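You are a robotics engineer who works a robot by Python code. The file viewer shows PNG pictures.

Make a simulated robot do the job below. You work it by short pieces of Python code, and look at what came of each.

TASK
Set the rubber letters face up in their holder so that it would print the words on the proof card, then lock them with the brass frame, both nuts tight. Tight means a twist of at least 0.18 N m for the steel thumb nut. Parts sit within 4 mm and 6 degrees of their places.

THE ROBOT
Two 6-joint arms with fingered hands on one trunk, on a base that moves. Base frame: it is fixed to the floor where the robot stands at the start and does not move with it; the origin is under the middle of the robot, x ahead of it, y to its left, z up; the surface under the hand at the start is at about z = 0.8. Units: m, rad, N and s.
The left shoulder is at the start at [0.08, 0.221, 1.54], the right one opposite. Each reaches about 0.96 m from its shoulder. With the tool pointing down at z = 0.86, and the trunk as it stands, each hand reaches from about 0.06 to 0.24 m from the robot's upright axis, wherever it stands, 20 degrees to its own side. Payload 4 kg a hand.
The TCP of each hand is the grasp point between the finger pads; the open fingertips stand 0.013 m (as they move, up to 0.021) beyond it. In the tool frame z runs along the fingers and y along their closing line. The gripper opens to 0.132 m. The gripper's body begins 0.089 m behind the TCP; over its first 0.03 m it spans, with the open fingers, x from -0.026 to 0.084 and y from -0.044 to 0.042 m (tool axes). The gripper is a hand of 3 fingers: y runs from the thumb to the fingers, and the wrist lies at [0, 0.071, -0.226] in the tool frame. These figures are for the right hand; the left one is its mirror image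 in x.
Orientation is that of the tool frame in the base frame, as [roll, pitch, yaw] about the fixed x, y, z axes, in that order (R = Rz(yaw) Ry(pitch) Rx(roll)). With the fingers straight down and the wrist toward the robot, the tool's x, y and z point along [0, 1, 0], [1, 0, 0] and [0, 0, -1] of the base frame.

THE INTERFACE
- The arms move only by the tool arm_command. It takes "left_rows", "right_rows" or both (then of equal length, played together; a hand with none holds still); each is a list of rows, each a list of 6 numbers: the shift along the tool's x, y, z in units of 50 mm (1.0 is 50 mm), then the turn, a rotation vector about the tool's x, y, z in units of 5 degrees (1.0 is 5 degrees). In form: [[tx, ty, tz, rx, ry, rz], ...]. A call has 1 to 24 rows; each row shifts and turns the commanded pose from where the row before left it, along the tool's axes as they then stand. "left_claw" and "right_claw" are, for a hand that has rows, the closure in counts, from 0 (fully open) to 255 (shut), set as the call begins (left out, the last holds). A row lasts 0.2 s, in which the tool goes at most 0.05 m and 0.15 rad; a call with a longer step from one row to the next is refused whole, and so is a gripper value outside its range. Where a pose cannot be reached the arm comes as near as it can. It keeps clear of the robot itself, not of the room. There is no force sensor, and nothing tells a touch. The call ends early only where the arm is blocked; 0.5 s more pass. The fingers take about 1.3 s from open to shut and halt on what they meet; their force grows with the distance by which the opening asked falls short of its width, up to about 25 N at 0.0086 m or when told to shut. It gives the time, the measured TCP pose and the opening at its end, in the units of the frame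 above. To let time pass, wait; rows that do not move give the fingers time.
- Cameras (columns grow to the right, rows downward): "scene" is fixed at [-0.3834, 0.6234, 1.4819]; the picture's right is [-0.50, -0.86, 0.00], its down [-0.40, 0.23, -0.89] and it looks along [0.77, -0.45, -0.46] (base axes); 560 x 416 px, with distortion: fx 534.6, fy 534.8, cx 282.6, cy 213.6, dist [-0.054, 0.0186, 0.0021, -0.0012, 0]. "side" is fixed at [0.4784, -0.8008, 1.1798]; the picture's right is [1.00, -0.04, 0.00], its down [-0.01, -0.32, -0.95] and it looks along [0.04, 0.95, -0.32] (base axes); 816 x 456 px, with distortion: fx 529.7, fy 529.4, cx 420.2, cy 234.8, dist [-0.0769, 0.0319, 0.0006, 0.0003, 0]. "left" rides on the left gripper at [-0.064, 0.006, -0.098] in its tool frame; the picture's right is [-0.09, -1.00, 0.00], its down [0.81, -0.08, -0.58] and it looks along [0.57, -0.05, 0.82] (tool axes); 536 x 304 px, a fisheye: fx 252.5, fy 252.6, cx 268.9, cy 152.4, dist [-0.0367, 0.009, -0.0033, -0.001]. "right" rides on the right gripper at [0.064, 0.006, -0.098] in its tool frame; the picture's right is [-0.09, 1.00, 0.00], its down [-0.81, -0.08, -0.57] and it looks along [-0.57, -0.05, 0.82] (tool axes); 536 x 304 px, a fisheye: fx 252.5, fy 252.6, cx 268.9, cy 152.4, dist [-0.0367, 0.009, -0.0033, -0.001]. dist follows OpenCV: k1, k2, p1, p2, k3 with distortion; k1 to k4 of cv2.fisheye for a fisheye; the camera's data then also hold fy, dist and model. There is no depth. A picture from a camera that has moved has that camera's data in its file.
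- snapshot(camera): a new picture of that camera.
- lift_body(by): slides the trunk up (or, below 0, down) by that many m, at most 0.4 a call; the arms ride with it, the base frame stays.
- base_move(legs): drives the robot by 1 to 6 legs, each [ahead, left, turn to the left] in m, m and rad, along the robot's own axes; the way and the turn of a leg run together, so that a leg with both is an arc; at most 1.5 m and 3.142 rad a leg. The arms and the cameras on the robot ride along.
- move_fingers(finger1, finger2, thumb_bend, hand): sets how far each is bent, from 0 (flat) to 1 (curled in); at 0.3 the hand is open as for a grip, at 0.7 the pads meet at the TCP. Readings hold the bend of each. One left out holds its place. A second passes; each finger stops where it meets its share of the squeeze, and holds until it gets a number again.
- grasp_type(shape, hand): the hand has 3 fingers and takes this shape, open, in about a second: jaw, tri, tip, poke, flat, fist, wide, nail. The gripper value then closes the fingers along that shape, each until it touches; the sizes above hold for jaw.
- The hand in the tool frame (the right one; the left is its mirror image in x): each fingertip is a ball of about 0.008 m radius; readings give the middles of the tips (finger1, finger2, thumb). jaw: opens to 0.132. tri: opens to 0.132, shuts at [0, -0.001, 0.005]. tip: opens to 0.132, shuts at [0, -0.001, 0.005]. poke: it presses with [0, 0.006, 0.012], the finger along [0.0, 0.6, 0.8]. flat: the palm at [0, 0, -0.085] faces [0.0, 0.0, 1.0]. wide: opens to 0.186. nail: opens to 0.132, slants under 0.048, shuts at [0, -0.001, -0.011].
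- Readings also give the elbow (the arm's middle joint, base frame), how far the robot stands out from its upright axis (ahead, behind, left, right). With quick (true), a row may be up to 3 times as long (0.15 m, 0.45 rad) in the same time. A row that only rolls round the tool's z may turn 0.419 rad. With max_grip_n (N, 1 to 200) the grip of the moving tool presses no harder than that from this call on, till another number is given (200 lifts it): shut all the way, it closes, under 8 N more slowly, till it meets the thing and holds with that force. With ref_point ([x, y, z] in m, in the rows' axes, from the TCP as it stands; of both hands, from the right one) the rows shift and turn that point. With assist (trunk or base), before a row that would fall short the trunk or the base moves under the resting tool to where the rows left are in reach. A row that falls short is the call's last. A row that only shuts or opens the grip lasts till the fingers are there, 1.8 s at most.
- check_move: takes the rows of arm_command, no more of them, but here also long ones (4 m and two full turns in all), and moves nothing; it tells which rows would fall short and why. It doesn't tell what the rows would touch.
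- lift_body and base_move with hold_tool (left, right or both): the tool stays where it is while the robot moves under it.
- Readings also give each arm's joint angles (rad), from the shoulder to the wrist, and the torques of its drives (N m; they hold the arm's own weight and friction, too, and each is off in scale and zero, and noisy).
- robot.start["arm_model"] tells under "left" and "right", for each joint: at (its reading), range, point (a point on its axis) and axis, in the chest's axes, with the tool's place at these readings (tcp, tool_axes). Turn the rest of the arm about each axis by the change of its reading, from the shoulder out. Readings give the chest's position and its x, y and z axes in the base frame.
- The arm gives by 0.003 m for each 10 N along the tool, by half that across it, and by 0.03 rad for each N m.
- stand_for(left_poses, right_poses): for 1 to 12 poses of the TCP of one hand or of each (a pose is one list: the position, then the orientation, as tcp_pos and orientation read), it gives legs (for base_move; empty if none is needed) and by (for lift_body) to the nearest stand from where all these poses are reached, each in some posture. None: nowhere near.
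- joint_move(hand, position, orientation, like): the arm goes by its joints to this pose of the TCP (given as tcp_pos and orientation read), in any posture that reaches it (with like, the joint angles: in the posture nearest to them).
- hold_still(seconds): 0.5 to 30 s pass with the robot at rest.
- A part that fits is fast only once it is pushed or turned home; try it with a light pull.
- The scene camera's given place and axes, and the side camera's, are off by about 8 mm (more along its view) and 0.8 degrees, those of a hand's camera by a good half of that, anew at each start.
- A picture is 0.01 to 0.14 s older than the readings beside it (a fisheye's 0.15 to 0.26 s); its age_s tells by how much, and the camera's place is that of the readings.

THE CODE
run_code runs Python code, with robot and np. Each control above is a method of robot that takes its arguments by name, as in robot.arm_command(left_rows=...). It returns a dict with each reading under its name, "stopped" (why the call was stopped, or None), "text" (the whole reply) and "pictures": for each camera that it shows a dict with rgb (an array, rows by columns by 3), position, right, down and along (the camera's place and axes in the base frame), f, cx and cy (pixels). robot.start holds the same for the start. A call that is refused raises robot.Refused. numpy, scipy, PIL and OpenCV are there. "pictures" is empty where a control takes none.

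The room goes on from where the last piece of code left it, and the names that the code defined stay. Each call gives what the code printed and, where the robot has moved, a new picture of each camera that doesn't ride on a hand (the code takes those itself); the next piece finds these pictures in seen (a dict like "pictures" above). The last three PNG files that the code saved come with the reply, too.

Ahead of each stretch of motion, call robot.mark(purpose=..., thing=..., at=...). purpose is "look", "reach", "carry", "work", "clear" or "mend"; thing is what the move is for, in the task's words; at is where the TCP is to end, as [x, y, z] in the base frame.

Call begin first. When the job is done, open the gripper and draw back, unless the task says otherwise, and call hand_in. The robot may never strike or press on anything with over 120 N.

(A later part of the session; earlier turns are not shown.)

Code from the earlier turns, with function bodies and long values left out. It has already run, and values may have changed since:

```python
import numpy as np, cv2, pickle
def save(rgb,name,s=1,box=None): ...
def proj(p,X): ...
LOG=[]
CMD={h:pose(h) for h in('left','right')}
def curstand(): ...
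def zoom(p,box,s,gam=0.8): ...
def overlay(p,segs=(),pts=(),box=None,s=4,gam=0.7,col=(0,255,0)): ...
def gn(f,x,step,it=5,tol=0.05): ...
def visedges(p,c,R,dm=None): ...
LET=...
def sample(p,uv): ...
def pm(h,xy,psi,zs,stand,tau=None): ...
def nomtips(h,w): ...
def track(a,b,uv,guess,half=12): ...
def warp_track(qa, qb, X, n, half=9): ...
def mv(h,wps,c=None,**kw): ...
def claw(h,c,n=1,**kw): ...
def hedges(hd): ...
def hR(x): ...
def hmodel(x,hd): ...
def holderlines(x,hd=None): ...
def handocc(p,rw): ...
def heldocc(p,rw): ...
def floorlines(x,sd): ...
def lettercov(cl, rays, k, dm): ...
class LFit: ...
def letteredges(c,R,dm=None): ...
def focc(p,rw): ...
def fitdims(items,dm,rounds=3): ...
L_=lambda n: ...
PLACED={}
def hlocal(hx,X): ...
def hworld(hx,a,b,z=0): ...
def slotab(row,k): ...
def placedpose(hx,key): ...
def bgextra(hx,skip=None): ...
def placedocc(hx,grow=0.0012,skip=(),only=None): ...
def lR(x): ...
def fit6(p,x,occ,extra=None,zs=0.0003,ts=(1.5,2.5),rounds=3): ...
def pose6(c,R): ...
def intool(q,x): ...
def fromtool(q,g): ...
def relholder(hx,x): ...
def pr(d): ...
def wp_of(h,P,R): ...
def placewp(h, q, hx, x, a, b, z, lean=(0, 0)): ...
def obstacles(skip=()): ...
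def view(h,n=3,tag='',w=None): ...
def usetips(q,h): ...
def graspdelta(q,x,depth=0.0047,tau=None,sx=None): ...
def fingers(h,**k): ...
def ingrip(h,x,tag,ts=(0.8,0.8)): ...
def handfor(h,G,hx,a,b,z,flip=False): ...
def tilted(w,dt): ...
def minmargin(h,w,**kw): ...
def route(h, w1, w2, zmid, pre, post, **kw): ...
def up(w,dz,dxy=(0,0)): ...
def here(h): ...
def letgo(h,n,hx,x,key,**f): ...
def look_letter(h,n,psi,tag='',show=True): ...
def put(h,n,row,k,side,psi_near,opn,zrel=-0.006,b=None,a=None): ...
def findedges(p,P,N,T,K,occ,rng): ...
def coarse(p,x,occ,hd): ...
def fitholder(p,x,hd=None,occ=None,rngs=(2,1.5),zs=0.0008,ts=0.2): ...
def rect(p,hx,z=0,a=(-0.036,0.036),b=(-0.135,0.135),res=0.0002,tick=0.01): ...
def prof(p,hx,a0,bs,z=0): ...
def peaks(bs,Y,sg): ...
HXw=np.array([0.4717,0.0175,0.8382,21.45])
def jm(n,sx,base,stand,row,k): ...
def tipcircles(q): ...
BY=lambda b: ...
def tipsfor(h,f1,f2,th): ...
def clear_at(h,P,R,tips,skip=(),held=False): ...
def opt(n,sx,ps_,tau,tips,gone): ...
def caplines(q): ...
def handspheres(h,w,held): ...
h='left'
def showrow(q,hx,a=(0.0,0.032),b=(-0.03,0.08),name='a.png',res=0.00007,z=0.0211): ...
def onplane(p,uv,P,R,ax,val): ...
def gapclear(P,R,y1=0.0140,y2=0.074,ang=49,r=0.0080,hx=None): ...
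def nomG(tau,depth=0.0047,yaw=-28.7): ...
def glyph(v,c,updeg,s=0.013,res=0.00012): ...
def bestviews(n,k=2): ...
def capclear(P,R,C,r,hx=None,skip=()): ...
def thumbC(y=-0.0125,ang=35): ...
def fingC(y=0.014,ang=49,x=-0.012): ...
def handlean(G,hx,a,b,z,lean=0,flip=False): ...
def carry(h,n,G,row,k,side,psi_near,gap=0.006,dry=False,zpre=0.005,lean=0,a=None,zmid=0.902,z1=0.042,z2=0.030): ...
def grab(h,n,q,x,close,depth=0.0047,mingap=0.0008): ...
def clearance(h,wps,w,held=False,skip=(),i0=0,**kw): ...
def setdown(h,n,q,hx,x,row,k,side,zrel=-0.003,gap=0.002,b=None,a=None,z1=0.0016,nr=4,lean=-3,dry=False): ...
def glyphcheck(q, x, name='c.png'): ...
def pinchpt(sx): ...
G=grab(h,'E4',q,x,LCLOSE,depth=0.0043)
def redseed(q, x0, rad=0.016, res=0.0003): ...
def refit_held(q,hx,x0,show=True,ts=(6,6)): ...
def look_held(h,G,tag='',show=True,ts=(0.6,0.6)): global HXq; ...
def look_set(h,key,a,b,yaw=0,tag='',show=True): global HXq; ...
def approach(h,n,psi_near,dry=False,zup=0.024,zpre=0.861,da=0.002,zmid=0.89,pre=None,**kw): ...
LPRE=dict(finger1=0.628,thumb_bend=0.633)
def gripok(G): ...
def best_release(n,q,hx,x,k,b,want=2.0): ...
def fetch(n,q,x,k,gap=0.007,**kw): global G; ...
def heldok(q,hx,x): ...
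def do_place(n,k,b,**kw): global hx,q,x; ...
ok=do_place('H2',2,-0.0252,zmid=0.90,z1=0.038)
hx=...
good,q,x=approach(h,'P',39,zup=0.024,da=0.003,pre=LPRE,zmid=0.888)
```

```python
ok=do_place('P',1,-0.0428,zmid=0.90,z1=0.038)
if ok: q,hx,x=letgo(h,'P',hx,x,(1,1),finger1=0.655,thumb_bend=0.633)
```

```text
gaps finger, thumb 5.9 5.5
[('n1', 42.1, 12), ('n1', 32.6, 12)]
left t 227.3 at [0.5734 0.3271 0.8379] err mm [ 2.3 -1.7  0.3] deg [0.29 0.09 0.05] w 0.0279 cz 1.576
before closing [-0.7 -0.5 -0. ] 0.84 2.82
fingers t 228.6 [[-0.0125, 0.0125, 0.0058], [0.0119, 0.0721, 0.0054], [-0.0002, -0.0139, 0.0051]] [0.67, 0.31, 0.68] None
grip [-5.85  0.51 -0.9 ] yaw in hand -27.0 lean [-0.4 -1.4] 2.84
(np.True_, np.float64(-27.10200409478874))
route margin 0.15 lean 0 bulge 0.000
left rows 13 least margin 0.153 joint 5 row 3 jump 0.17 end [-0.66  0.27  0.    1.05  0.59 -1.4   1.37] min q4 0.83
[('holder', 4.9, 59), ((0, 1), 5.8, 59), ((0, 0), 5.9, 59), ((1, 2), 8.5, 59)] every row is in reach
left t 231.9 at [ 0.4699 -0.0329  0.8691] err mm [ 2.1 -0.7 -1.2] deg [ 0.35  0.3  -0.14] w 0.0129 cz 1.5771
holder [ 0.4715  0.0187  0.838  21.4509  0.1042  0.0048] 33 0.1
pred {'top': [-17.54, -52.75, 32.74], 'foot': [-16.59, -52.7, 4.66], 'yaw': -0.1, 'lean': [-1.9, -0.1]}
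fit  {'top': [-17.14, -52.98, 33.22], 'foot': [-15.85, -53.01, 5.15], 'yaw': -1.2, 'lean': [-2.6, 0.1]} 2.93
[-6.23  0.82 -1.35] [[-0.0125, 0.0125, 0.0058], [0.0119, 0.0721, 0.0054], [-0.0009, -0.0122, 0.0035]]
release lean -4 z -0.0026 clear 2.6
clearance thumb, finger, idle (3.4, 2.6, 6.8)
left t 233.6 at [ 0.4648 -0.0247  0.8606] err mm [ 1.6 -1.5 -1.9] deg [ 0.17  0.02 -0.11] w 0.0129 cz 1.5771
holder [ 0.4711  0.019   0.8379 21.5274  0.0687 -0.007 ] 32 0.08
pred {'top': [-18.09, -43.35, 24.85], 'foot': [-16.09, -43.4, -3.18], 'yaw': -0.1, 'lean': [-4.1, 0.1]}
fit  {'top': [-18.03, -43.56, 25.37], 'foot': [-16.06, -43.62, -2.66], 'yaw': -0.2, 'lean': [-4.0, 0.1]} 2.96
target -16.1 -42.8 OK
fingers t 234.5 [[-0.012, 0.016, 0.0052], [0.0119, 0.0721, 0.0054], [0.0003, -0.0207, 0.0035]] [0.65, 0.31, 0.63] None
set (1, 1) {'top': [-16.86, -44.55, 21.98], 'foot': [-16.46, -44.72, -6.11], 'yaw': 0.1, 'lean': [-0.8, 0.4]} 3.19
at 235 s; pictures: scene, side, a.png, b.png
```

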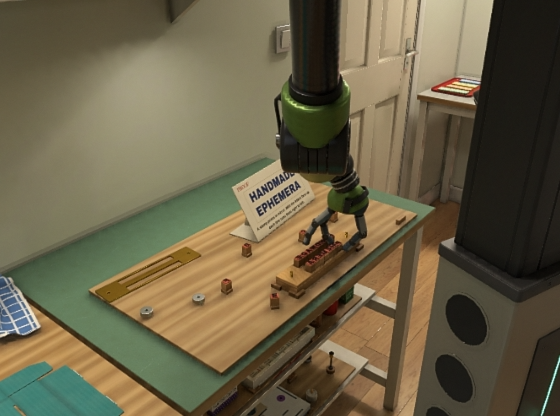

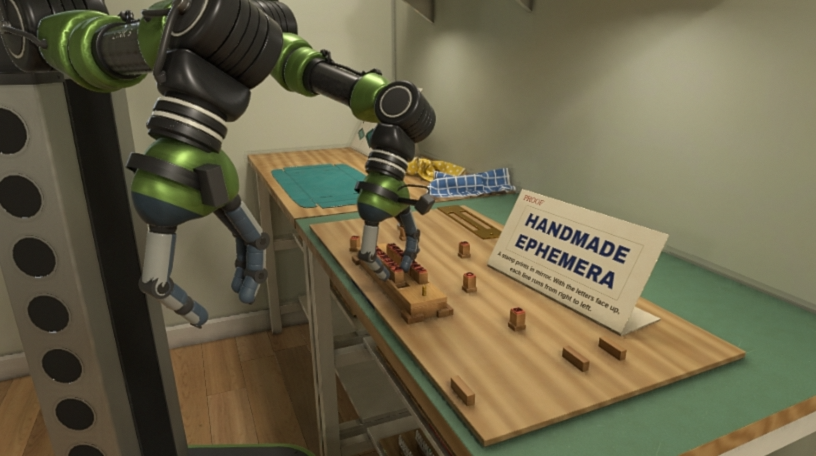

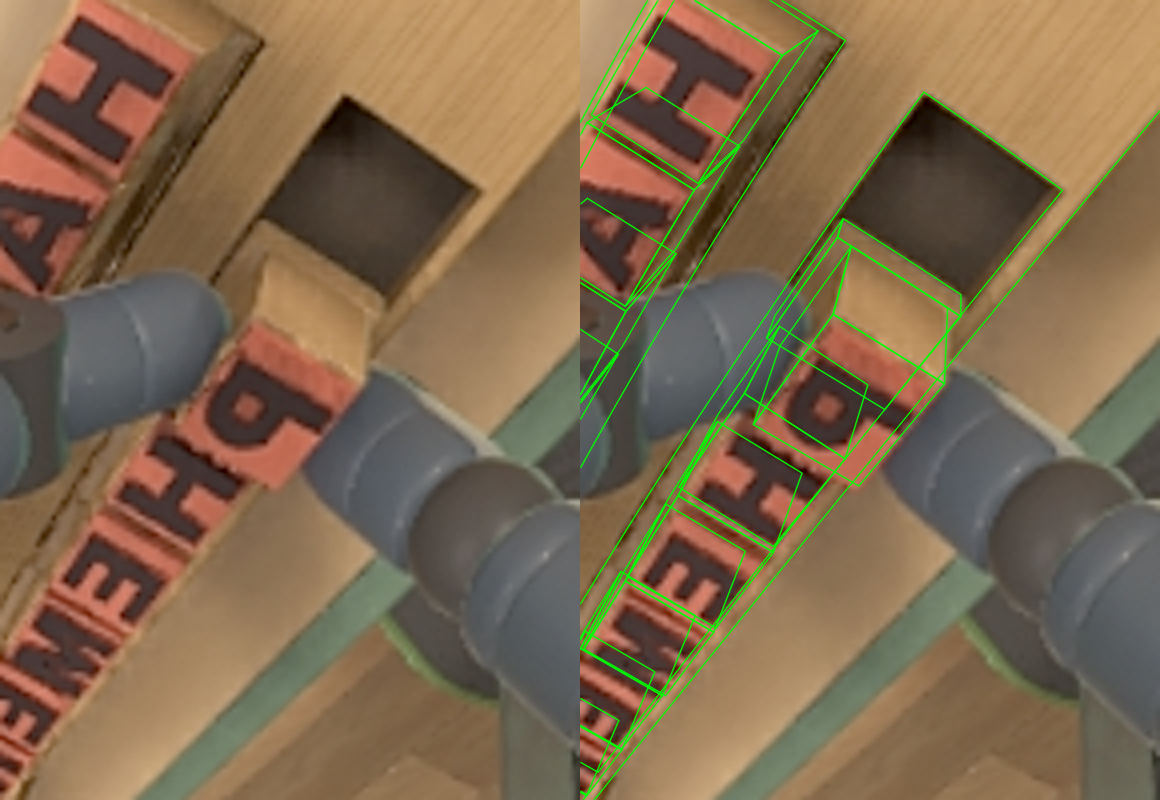

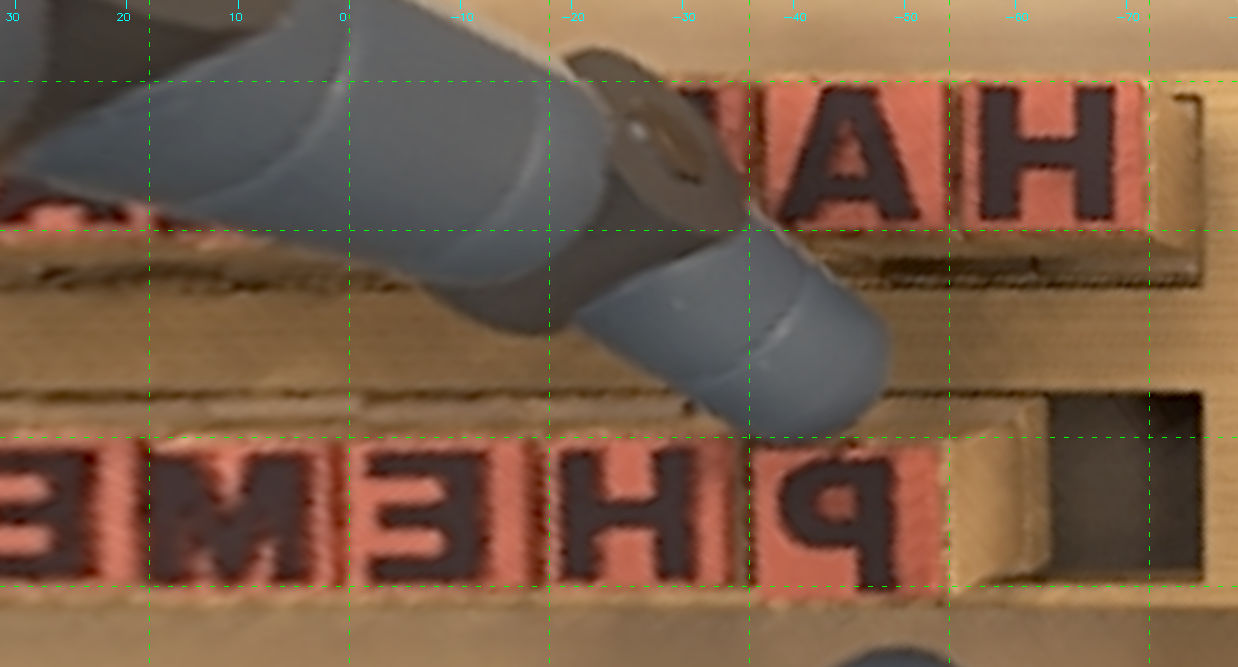

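```python
PLACED[(1,1)]=(-0.0163,-0.0446,0.1); PLACED[(1,2)]=(-0.0158,-0.0254,0)
st=curstand(); xy=hworld(HXw,-0.016,-0.063,0)[:2]
for tau in(0.5,3,6):
    print(tau,'pick 6',round(pm(h,LET['E1'][:2],6,(0.838,0.875),st,tau),3),'pick -174',round(pm(h,LET['E1'][:2],-174,(0.838,0.875),st,tau),3),'place -130',round(pm(h,xy,-130,(0.86,0.89),st,tau-4),3),'place 50',round(pm(h,xy,50,(0.86,0.89),st,tau+3),3))
for psi in(18,-162):
    print('frame',psi,[ (tau,round(pm(h,(0.642,0.367),psi,(0.82,0.9),st,tau),3),round(pm(h,HXw[:2],psi+3.4,(0.845,0.9),st,tau),3)) for tau in(0,4,8)])
vv={t:[p for p in LOG if p['tag']==t][-1]['view'] for t in('preM2','atM2','preP','atP','look')}
save(np.hstack([zoom(vv['atM2'],(90,0,270,170),4.2,0.8),zoom(vv['atP'],(90,0,270,170),4.2,0.8)]),'a.png')
```

```text
0.5 pick 6 -0.023 pick -174 0.62 place -130 0.199 place 50 0.265
3 pick 6 0.011 pick -174 0.619 place -130 0.219 place 50 0.273
6 pick 6 0.055 pick -174 0.571 place -130 0.239 place 50 0.281
frame 18 [(0, -9, np.float64(0.185)), (4, -9, np.float64(0.217)), (8, -9, np.float64(0.251))]
frame -162 [(0, np.float64(0.103), np.float64(0.402)), (4, np.float64(0.079), np.float64(0.4)), (8, np.float64(0.06), np.float64(0.394))]
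at 235 s; pictures: a.png
```

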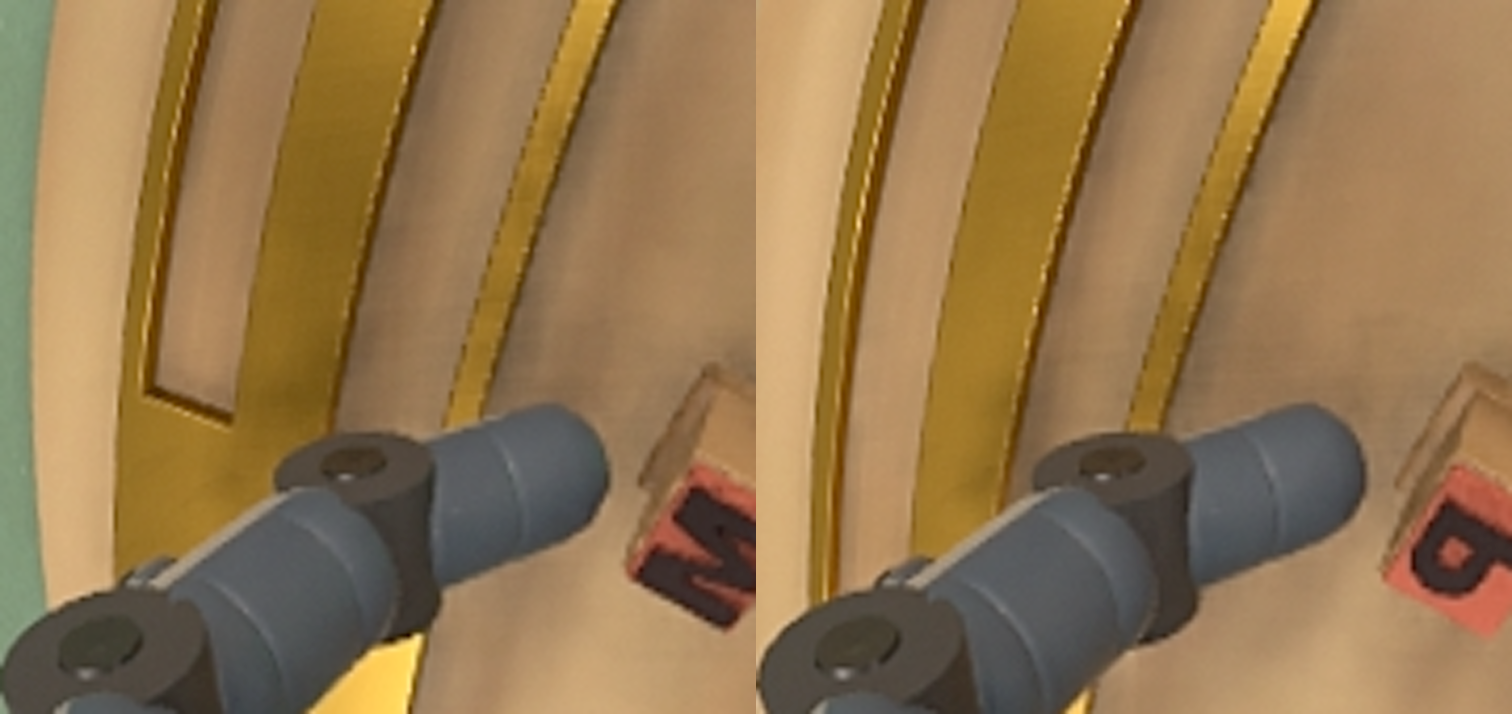

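```python
good,q,x=approach(h,'E1',-174,zup=0.026,da=0.003,pre=LPRE,zmid=0.892)
```

```text
route margin 0.07 lean 4 bulge 0.015
left rows 32 least margin 0.066 joint 5 row 12 jump 0.16 end [-0.46 -0.34  0.    1.67 -0.4  -0.85 -2.4 ] min q4 1.15
[('E1', 12.6, 59), ((1, 5), 12.9, 18), ((1, 6), 13.0, 20), ((1, 4), 13.0, 16)] every row is in reach
left t 242.8 at [0.3919 0.1793 0.8628] err mm [ 0.4 -1.2  0.1] deg [ 0.11  0.06 -0.05] w 0.0241 cz 1.5767
fingers t 244.1 [[-0.0118, 0.0209, 0.0064], [0.0119, 0.0721, 0.0054], [-0.0007, -0.0215, 0.0041]] [0.62, 0.31, 0.63] None
E1 [   0.3904    0.1836    0.8385 -200.719 ] res 2.72 vs map mm [-0.6 -0.8] -0.7 delta [ -0.   -1.2 -24. ] -0.8
at 244 s; pictures: scene, side, a.png, c.png
```

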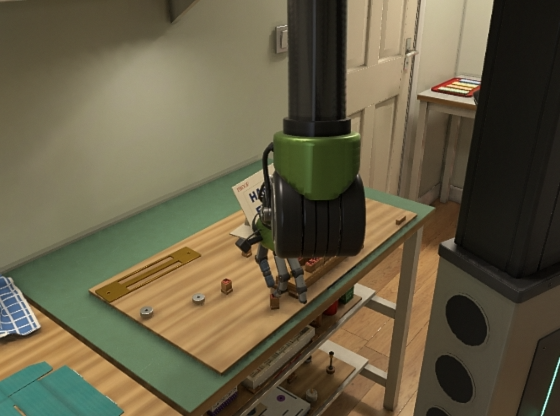

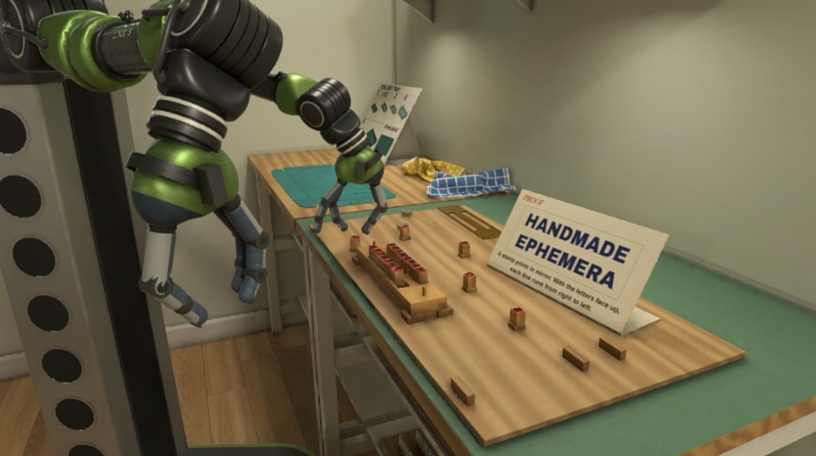

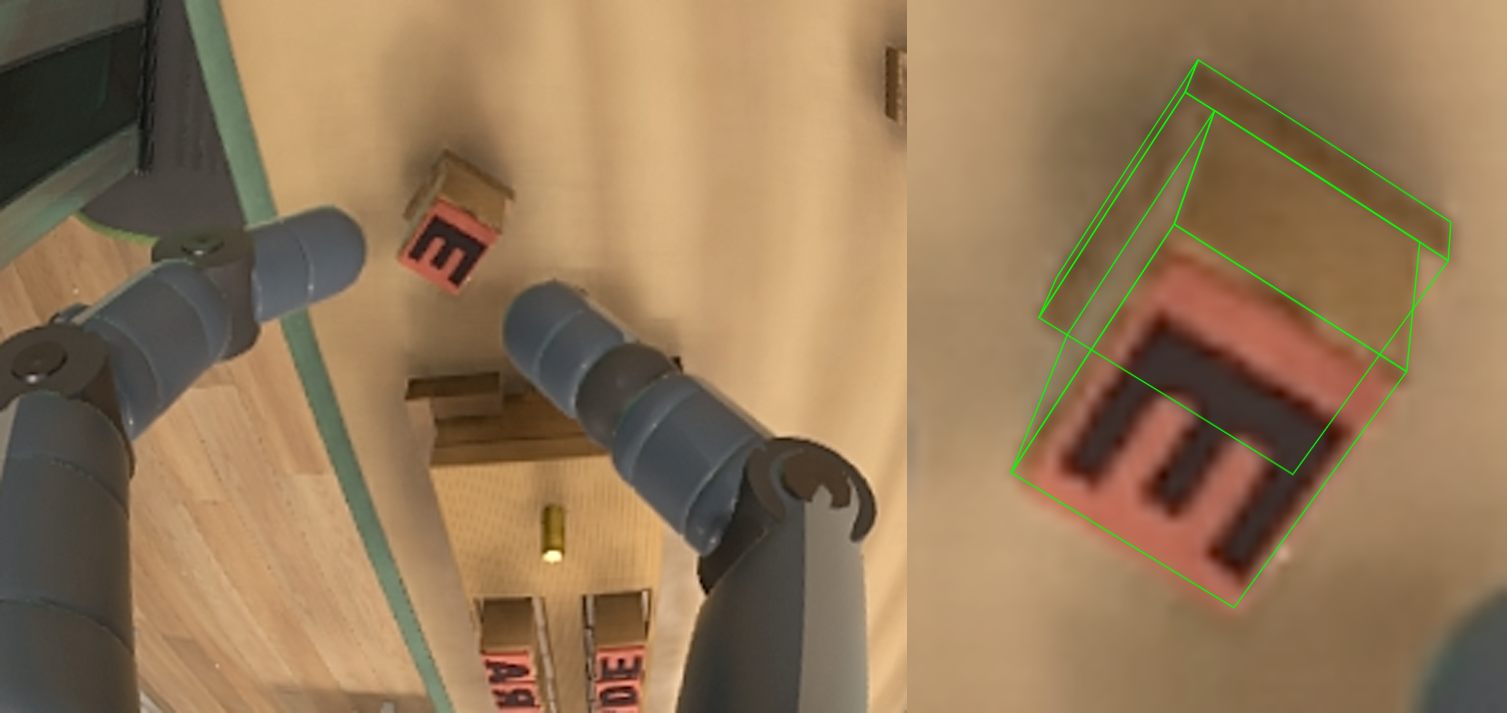

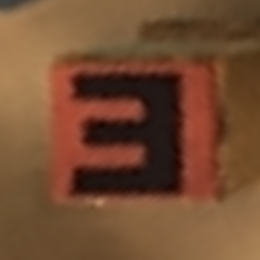

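```python
q_,hx_,x_=fetch('E1',q,x,0,gap=0.005,zmid=0.906,z1=0.052,z2=0.033)
if q_ is not None: q,hx,x=q_,hx_,x_; print(heldok(q,hx,x))
```

```text
gaps finger, thumb 5.4 6.5
[('holder', 36.3, 11), ('holder', 31.4, 12)]
left t 245.1 at [0.3931 0.1779 0.8384] err mm [ 1.6 -1.4 -0.3] deg [0.28 0.08 0.36] w 0.0278 cz 1.5767
before closing [-1.2  0.9  0.4] 0.838 2.63
fingers t 246.5 [[-0.0125, 0.013, 0.0057], [0.0119, 0.0721, 0.0054], [0.0001, -0.0126, 0.0049]] [0.67, 0.31, 0.69] None
grip [-6.11  0.52 -0.16] yaw in hand -27.9 lean [-0.3 -1.8] 2.65
(np.True_, np.float64(-27.92821195604421))
route margin 0.06 lean 8 bulge 0.000
left rows 33 least margin 0.063 joint 5 row 19 jump 0.16 end [-0.67  0.32  0.    0.98  0.61 -1.37  1.38] min q4 0.98
[('holder', 4.9, 59), ((0, 0), 5.7, 59), ((1, 1), 6.1, 59), ((0, 1), 11.0, 59)] every row is in reach
left t 254.4 at [ 0.4765 -0.0488  0.87  ] err mm [ 2.4 -1.7 -1.5] deg [ 0.07 -0.    0.  ] w 0.0131 cz 1.5765
code57:14: RuntimeWarning: invalid value encountered in divide
  sc=sc/sc.max()-0.004*(Dg[:,0]**2+Dg[:,1]**2+4*Dg[:,2]**2)*1e6/4
holder [ 0.4683  0.0144  0.8379 21.2081  0.003  -0.0014] 15 0.17
pred {'top': [-12.41, -66.72, 32.84], 'foot': [-11.43, -66.7, 4.76], 'yaw': 0.2, 'lean': [-2.0, -0.0]}
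fit  {'top': [-12.39, -65.97, 32.65], 'foot': [-11.31, -64.89, 4.59], 'yaw': 1.8, 'lean': [-2.2, -2.2]} 2.95
[-5.46  0.87  0.07] [[-0.0125, 0.013, 0.0057], [0.0119, 0.0721, 0.0054], [0.0005, -0.0122, 0.0048]]
False
at 254 s; pictures: scene, side, b.png, a.png
```

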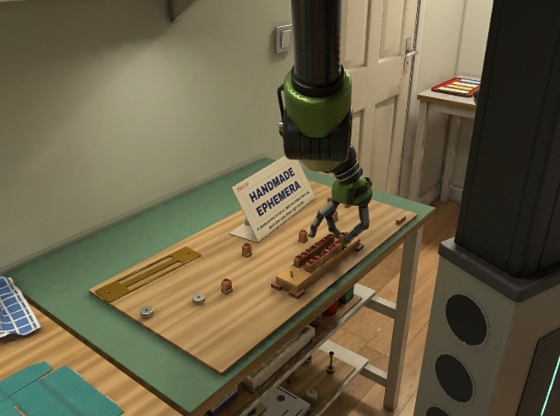

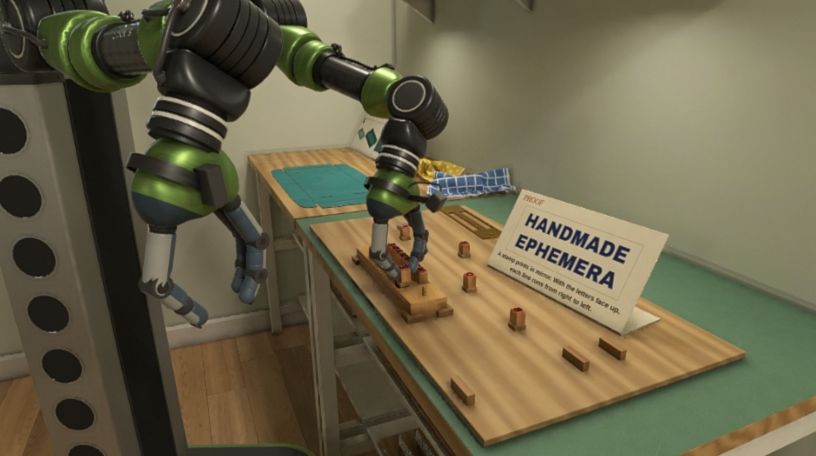

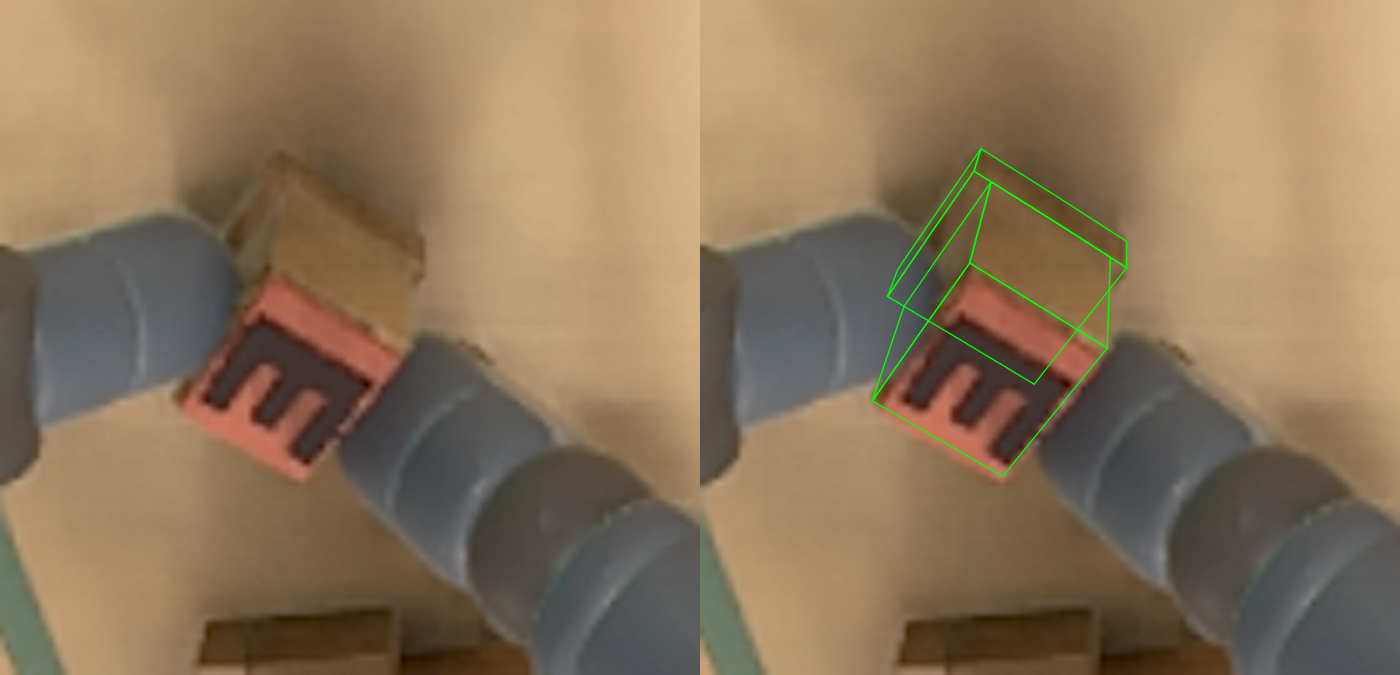

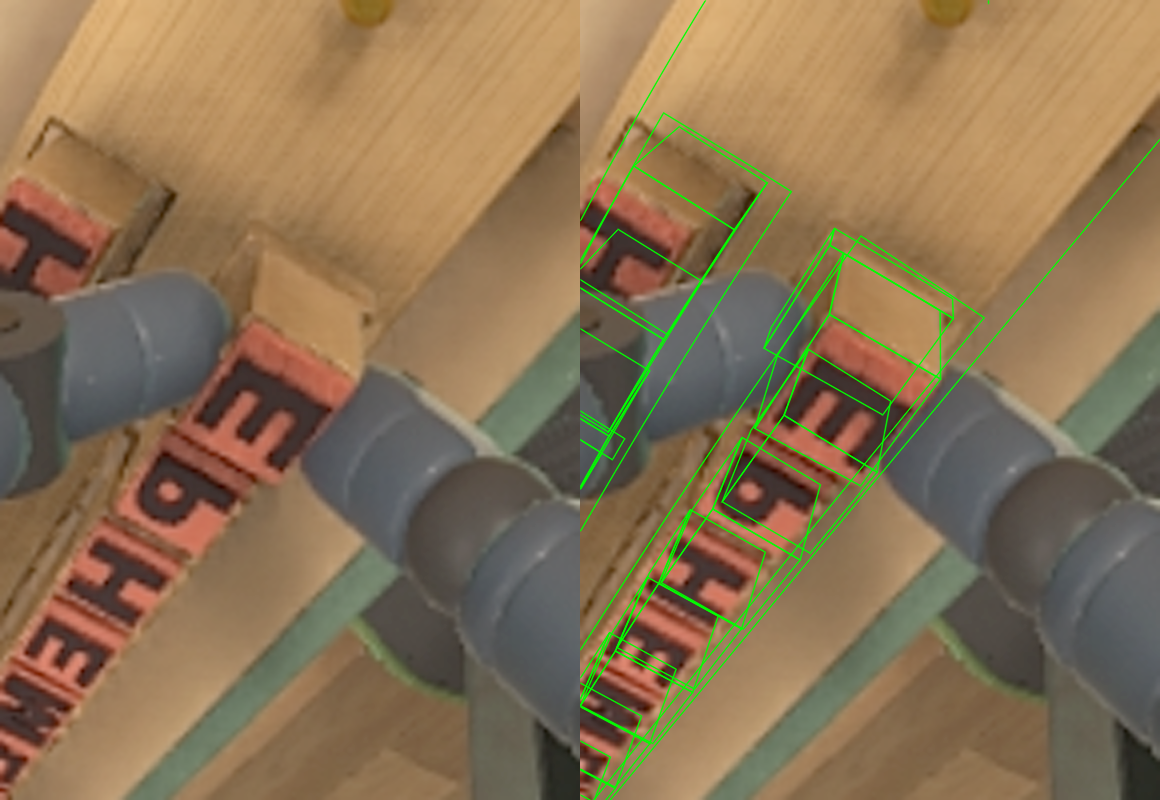

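```python
ref=[p for p in LOG if p['tag']=='setP'][-1]['view']
hxref,aa=fitholder(ref,np.r_[0.4711,0.019,0.8383,21.5],occ=lambda p,rw:handocc(p,rw)|placedocc(np.r_[0.4711,0.019,0.8383,21.5,0,0])(p,rw)); print(hxref)
h0=hxref.copy()
save(np.hstack([overlay(ref,holderlines(hxref),[],(180,0,340,200),4.5,0.7),overlay(q,holderlines(h0),[],(180,0,340,200),4.5,0.7)]),'a.png')
```

```text
[ 0.47187873  0.01817555  0.83763615 21.30254554  0.13500579 -0.00416418]
at 254 s; pictures: a.png
```

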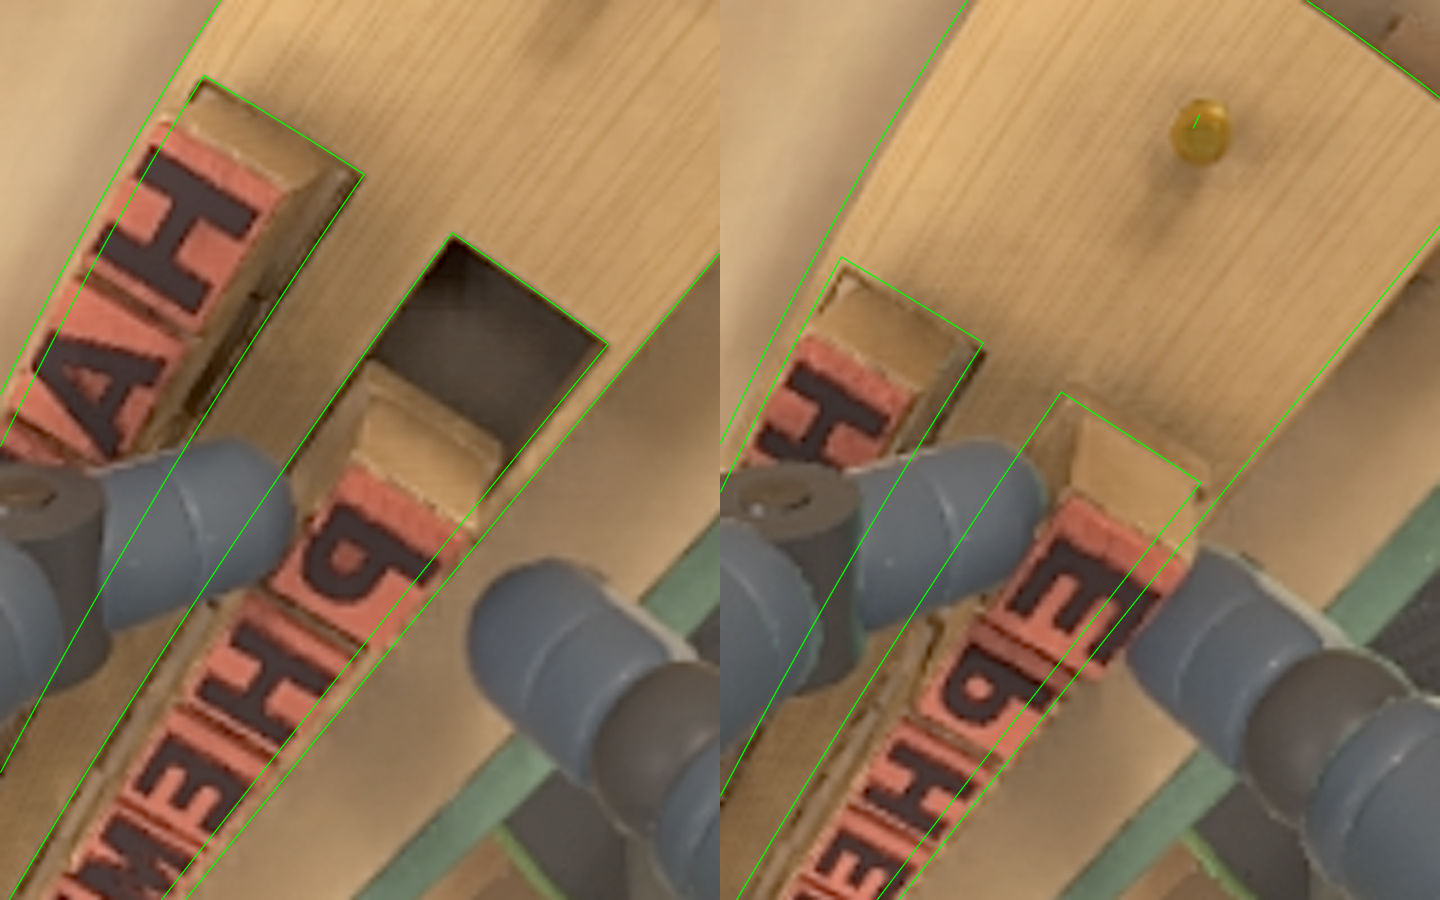

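```python
def patch(a0,a1,b0,b1,z,res=0.0004):
    A,B=np.meshgrid(np.arange(a0,a1,res),np.arange(b0,b1,res)); return np.c_[A.ravel(),B.ravel(),np.full(A.size,z)]
def match(ref,hr,q,h0,patches,occ=None,free=(0,1,2,3),prior=(0.003,0.003,0.0008,0.3)):
    data=[]
    for Pp in patches:
        X=Pp@hR(hr).T+hr[:3]; v=sample(ref,proj(ref,X)); Xq=Pp@hR(h0).T+h0[:3]
        keep=np.ones(len(Pp),bool)
        for p_,X_ in((ref,X),(q,Xq)):
            rw=X_-p_['position']; rw/=np.linalg.norm(rw,axis=1)[:,None]; uv=proj(p_,X_)
            keep&=~handocc(p_,rw)&(uv[:,0]>2)&(uv[:,0]<533)&(uv[:,1]>2)&(uv[:,1]<301)
            if occ is not None and p_ is q: keep&=~occ(p_,rw)
        if keep.sum()>60: g=v[keep][:,0]; data.append((Pp[keep],(g-g.mean())/g.std()))
    def f(y):
        hh=h0.copy(); hh[list(free)]=y; out=[]
        for Pp,g in data:
            u=sample(q,proj(q,Pp@hR(hh).T+hh[:3]))[:,0]; out.append((u-u.mean())/u.std()-g)
        return np.r_[np.concatenate(out),2*(y-h0[list(free)])/np.array(prior)[list(free)]]
    y,r,J=gn(f,h0[list(free)],np.array([1e-4,1e-4,1e-4,0.05])[list(free)],it=12,tol=0.02); hh=h0.copy(); hh[list(free)]=y
    print('match rms %.2f'%r.std(),[len(d[0]) for d in data],((hh-h0)[:3]*1000).round(2),round(hh[3]-h0[3],2)); return hh
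pats=[patch(0.010,0.022,-0.070,-0.056,0.0225),patch(0.003,0.029,-0.0745,-0.0712,0),patch(0.004,0.0075,-0.074,-0.06,0),patch(-0.022,-0.010,-0.033,-0.018,0.0225),patch(-0.022,-0.010,-0.015,0.0,0.0225),patch(-0.022,-0.010,0.003,0.018,0.0225),patch(-0.0075,-0.004,-0.04,0.03,0)]
hx=match(ref,hxref,q,hxref,pats); HXq=hx
x,e=refit_held(q,hx,fromtool(q,G),ts=(0.8,0.8))
print('pred',pr(relholder(hx,fromtool(q,G))))
save(overlay(q,holderlines(hx)+visedges(q,x[:3],lR(x)),[],(180,0,340,200),4.5,0.7),'b.png')
_=showrow(q,hx,a=(-0.03,0.03),b=(-0.085,0.02),name='c.png',res=0.00009,z=0.022)
```

```text
match rms 0.34 [753, 585, 294, 1140, 1140, 1140, 917] [-0.93  0.01  0.29] -0.07
fit  {'top': [-16.18, -68.45, 32.87], 'foot': [-15.26, -66.91, 4.83], 'yaw': 1.4, 'lean': [-1.9, -3.1]} 2.92 in hand [-5.47  0.94 -0.  ]
pred {'top': [-16.26, -69.22, 32.98], 'foot': [-15.28, -69.26, 4.9], 'yaw': 0.2, 'lean': [-2.0, 0.1]}
at 254 s; pictures: a.png, b.png, c.png
```

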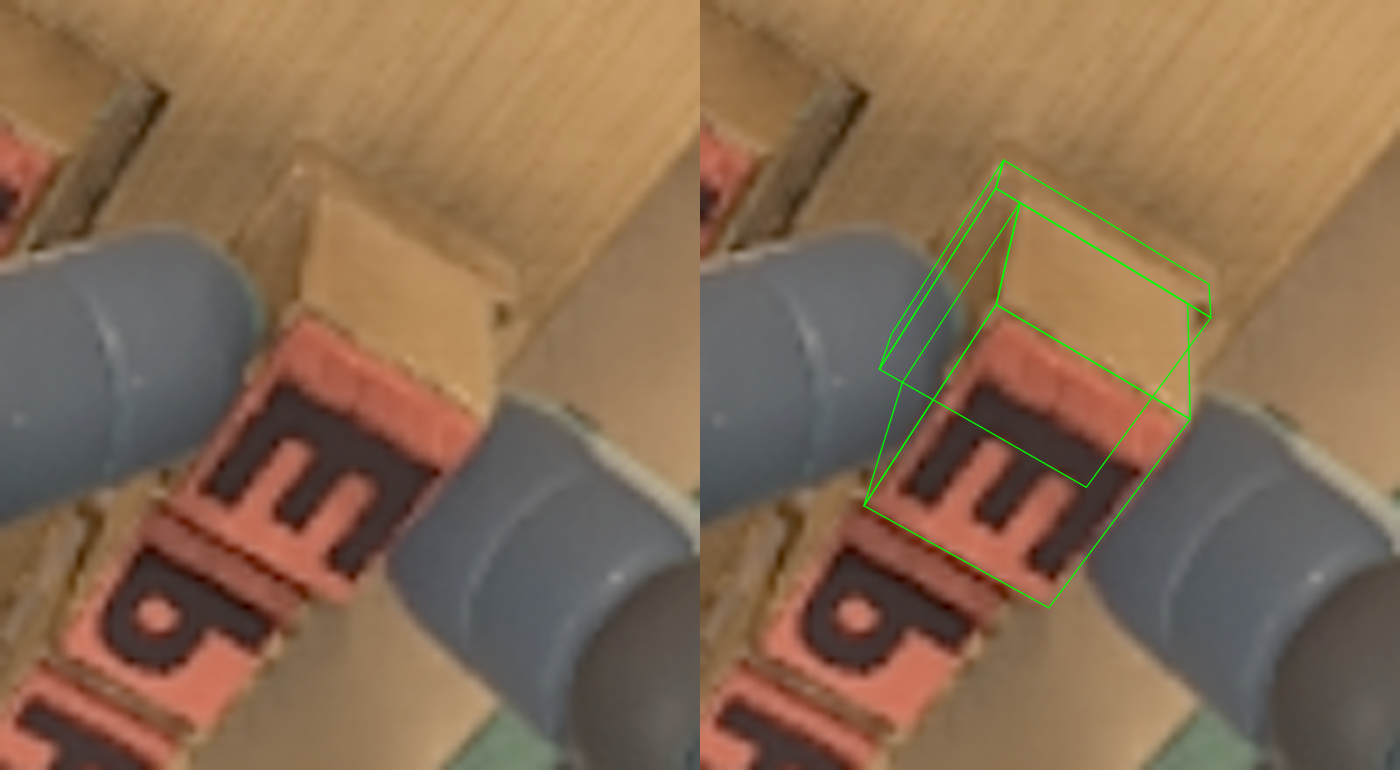

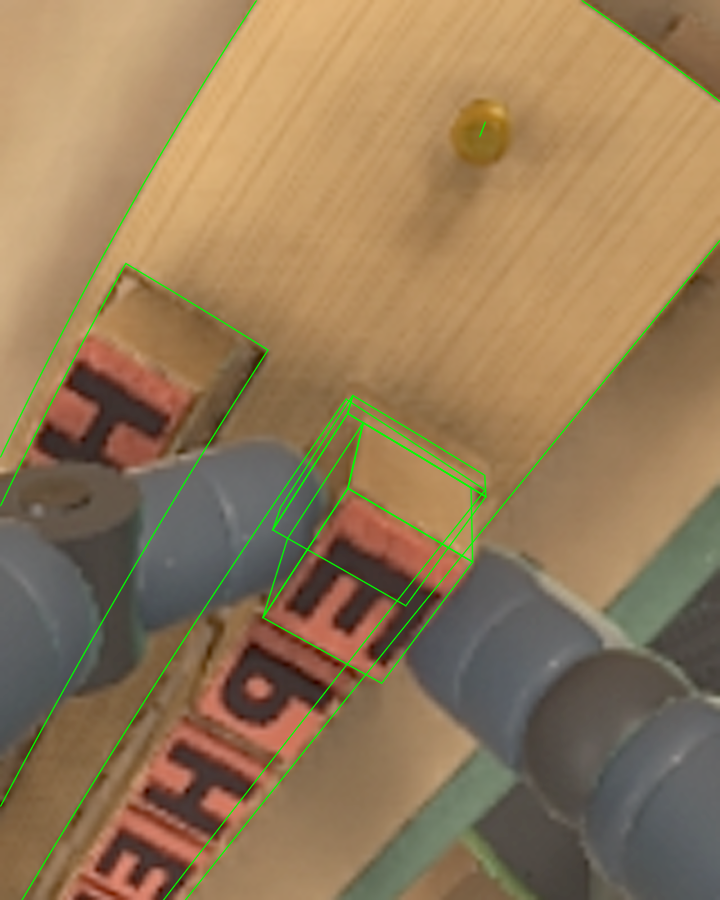

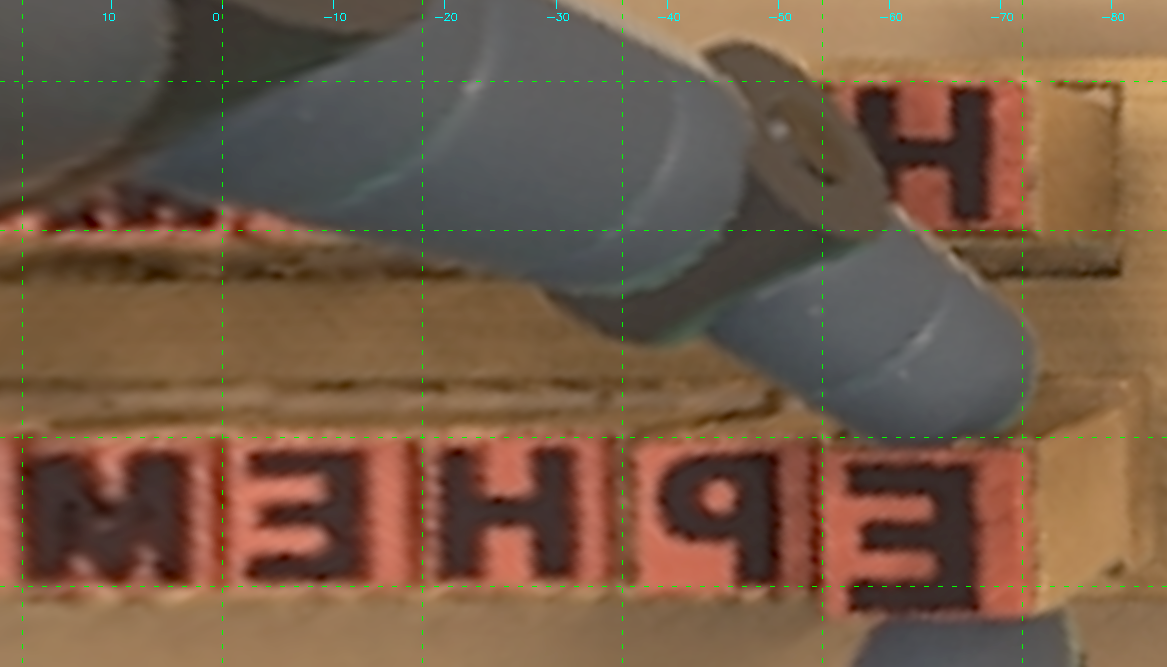

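```python
x,e=refit_held(q,hx,fromtool(q,G),ts=(0.15,0.15),show=False)
def look_held2(h,G,tag,ref,hr):
    q=usetips(view(h,4,tag),h); hx=match(ref,hr,q,HXq,pats); x,e=refit_held(q,hx,fromtool(q,G),ts=(0.3,0.3),show=False)
    ed=visedges(q,x[:3],lR(x))+holderlines(hx)
    save(np.hstack([overlay(q,[],[],(195,30,340,200),5,0.7),overlay(q,ed,[],(195,30,340,200),5,0.7)]),'a.png'); return q,hx,x
lean,z=best_release('E1',q,hx,x,0,-0.0622)
L=(lean,0); a=-0.0161
w=[placewp(h,q,hx,x,a,-0.0622,0.0026,L),placewp(h,q,hx,x,a,-0.0620,0.0005,L),placewp(h,q,hx,x,a,-0.0620,z,L)]
robot.mark(purpose='carry',thing='rubber letter E into the last gap of the near slot',at=w[-1][0].round(4).tolist())
mv(h,w,n=6,settle=3)
q,hx,x=look_held2(h,intool(q,x),'inE1',ref,hxref)
```

```text
fit  {'top': [-16.02, -68.45, 32.76], 'foot': [-15.03, -68.39, 4.68], 'yaw': 1.5, 'lean': [-2.0, -0.1]} 2.93 in hand [-5.55  1.06  0.12]
release lean -3 z -0.003 clear 2.1
left t 257.0 at [ 0.4721 -0.0428  0.8619] err mm [ 1.7 -1.3 -1.8] deg [-0.06  0.08  0.1 ] w 0.0131 cz 1.5765
match rms 0.34 [885, 585, 314, 1140, 1140, 1140, 917] [ 0.4   1.2  -0.32] 0.1
fit  {'top': [-18.45, -62.79, 24.82], 'foot': [-16.86, -62.39, -3.23], 'yaw': -0.7, 'lean': [-3.2, -0.8]} 3.04 in hand [-5.57  1.07  0.24]
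at 257 s; pictures: scene, side, a.png
```

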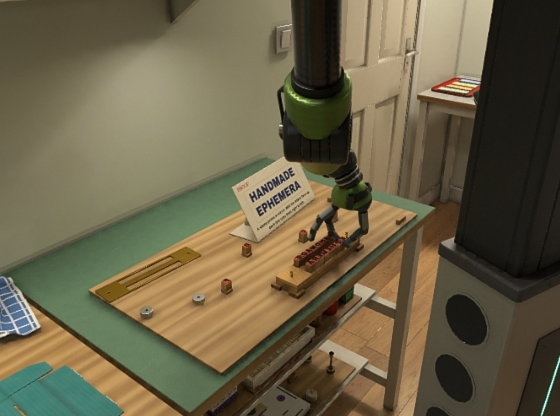

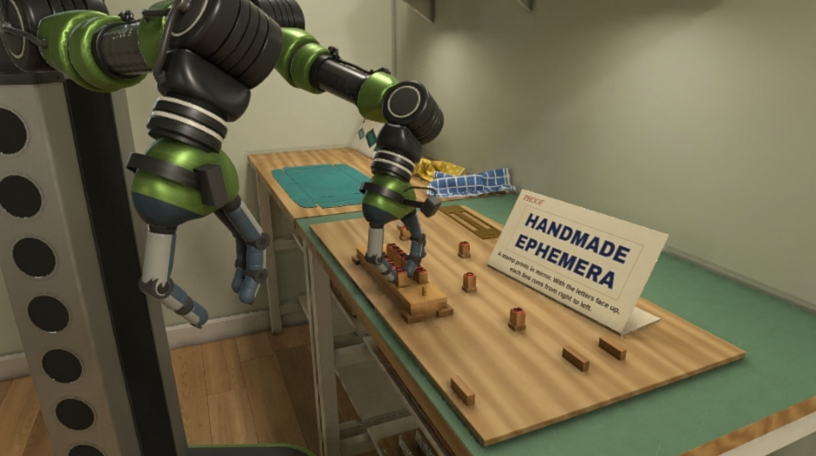

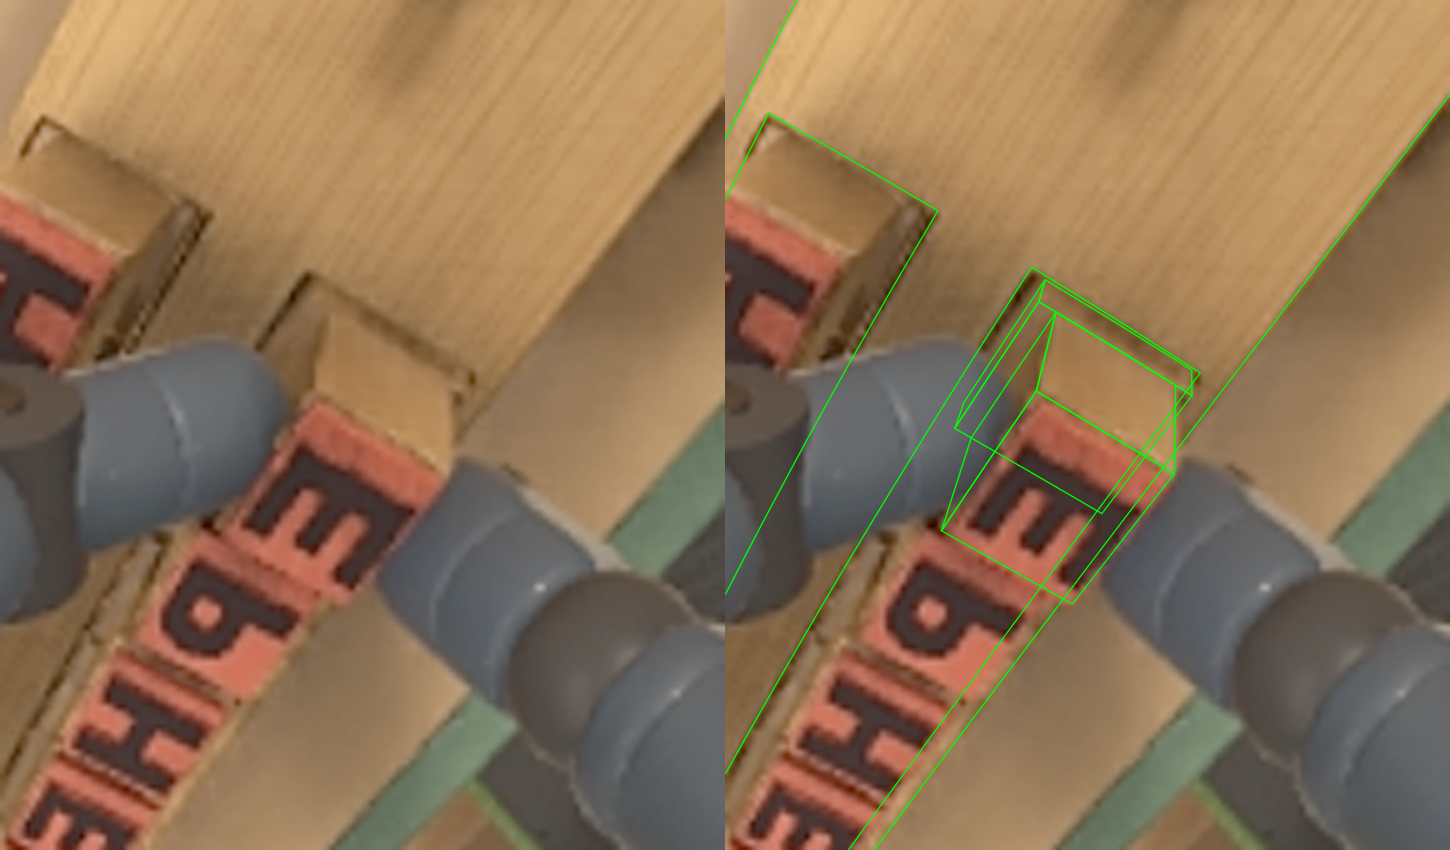

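```python
robot.mark(purpose='clear',thing='rubber letter E',at=CMD[h][0].round(4).tolist())
fingers(h,finger1=0.652,thumb_bend=0.62)
q=usetips(view(h,6,'setE1'),h); PLACED[(1,0)]=(-0.0163,-0.0628,0)
x,e=refit_held(q,hx,pose6(*placedpose(hx,(1,0))),ts=(2,1))
_=showrow(q,hx,a=(-0.03,0.03),b=(-0.085,0.05),name='c.png',res=0.00009,z=0.0215)
```

```text
fingers t 258.0 [[-0.0123, 0.0162, 0.006], [0.0119, 0.0721, 0.0054], [0.0006, -0.0232, 0.0047]] [0.65, 0.31, 0.62] None
fit  {'top': [-16.89, -62.78, 21.03], 'foot': [-16.73, -62.97, -7.07], 'yaw': 2.7, 'lean': [-0.3, 0.4]} 3.17 in hand [-6.36  1.92  3.99]
at 258 s; pictures: scene, side, a.png, c.png
```

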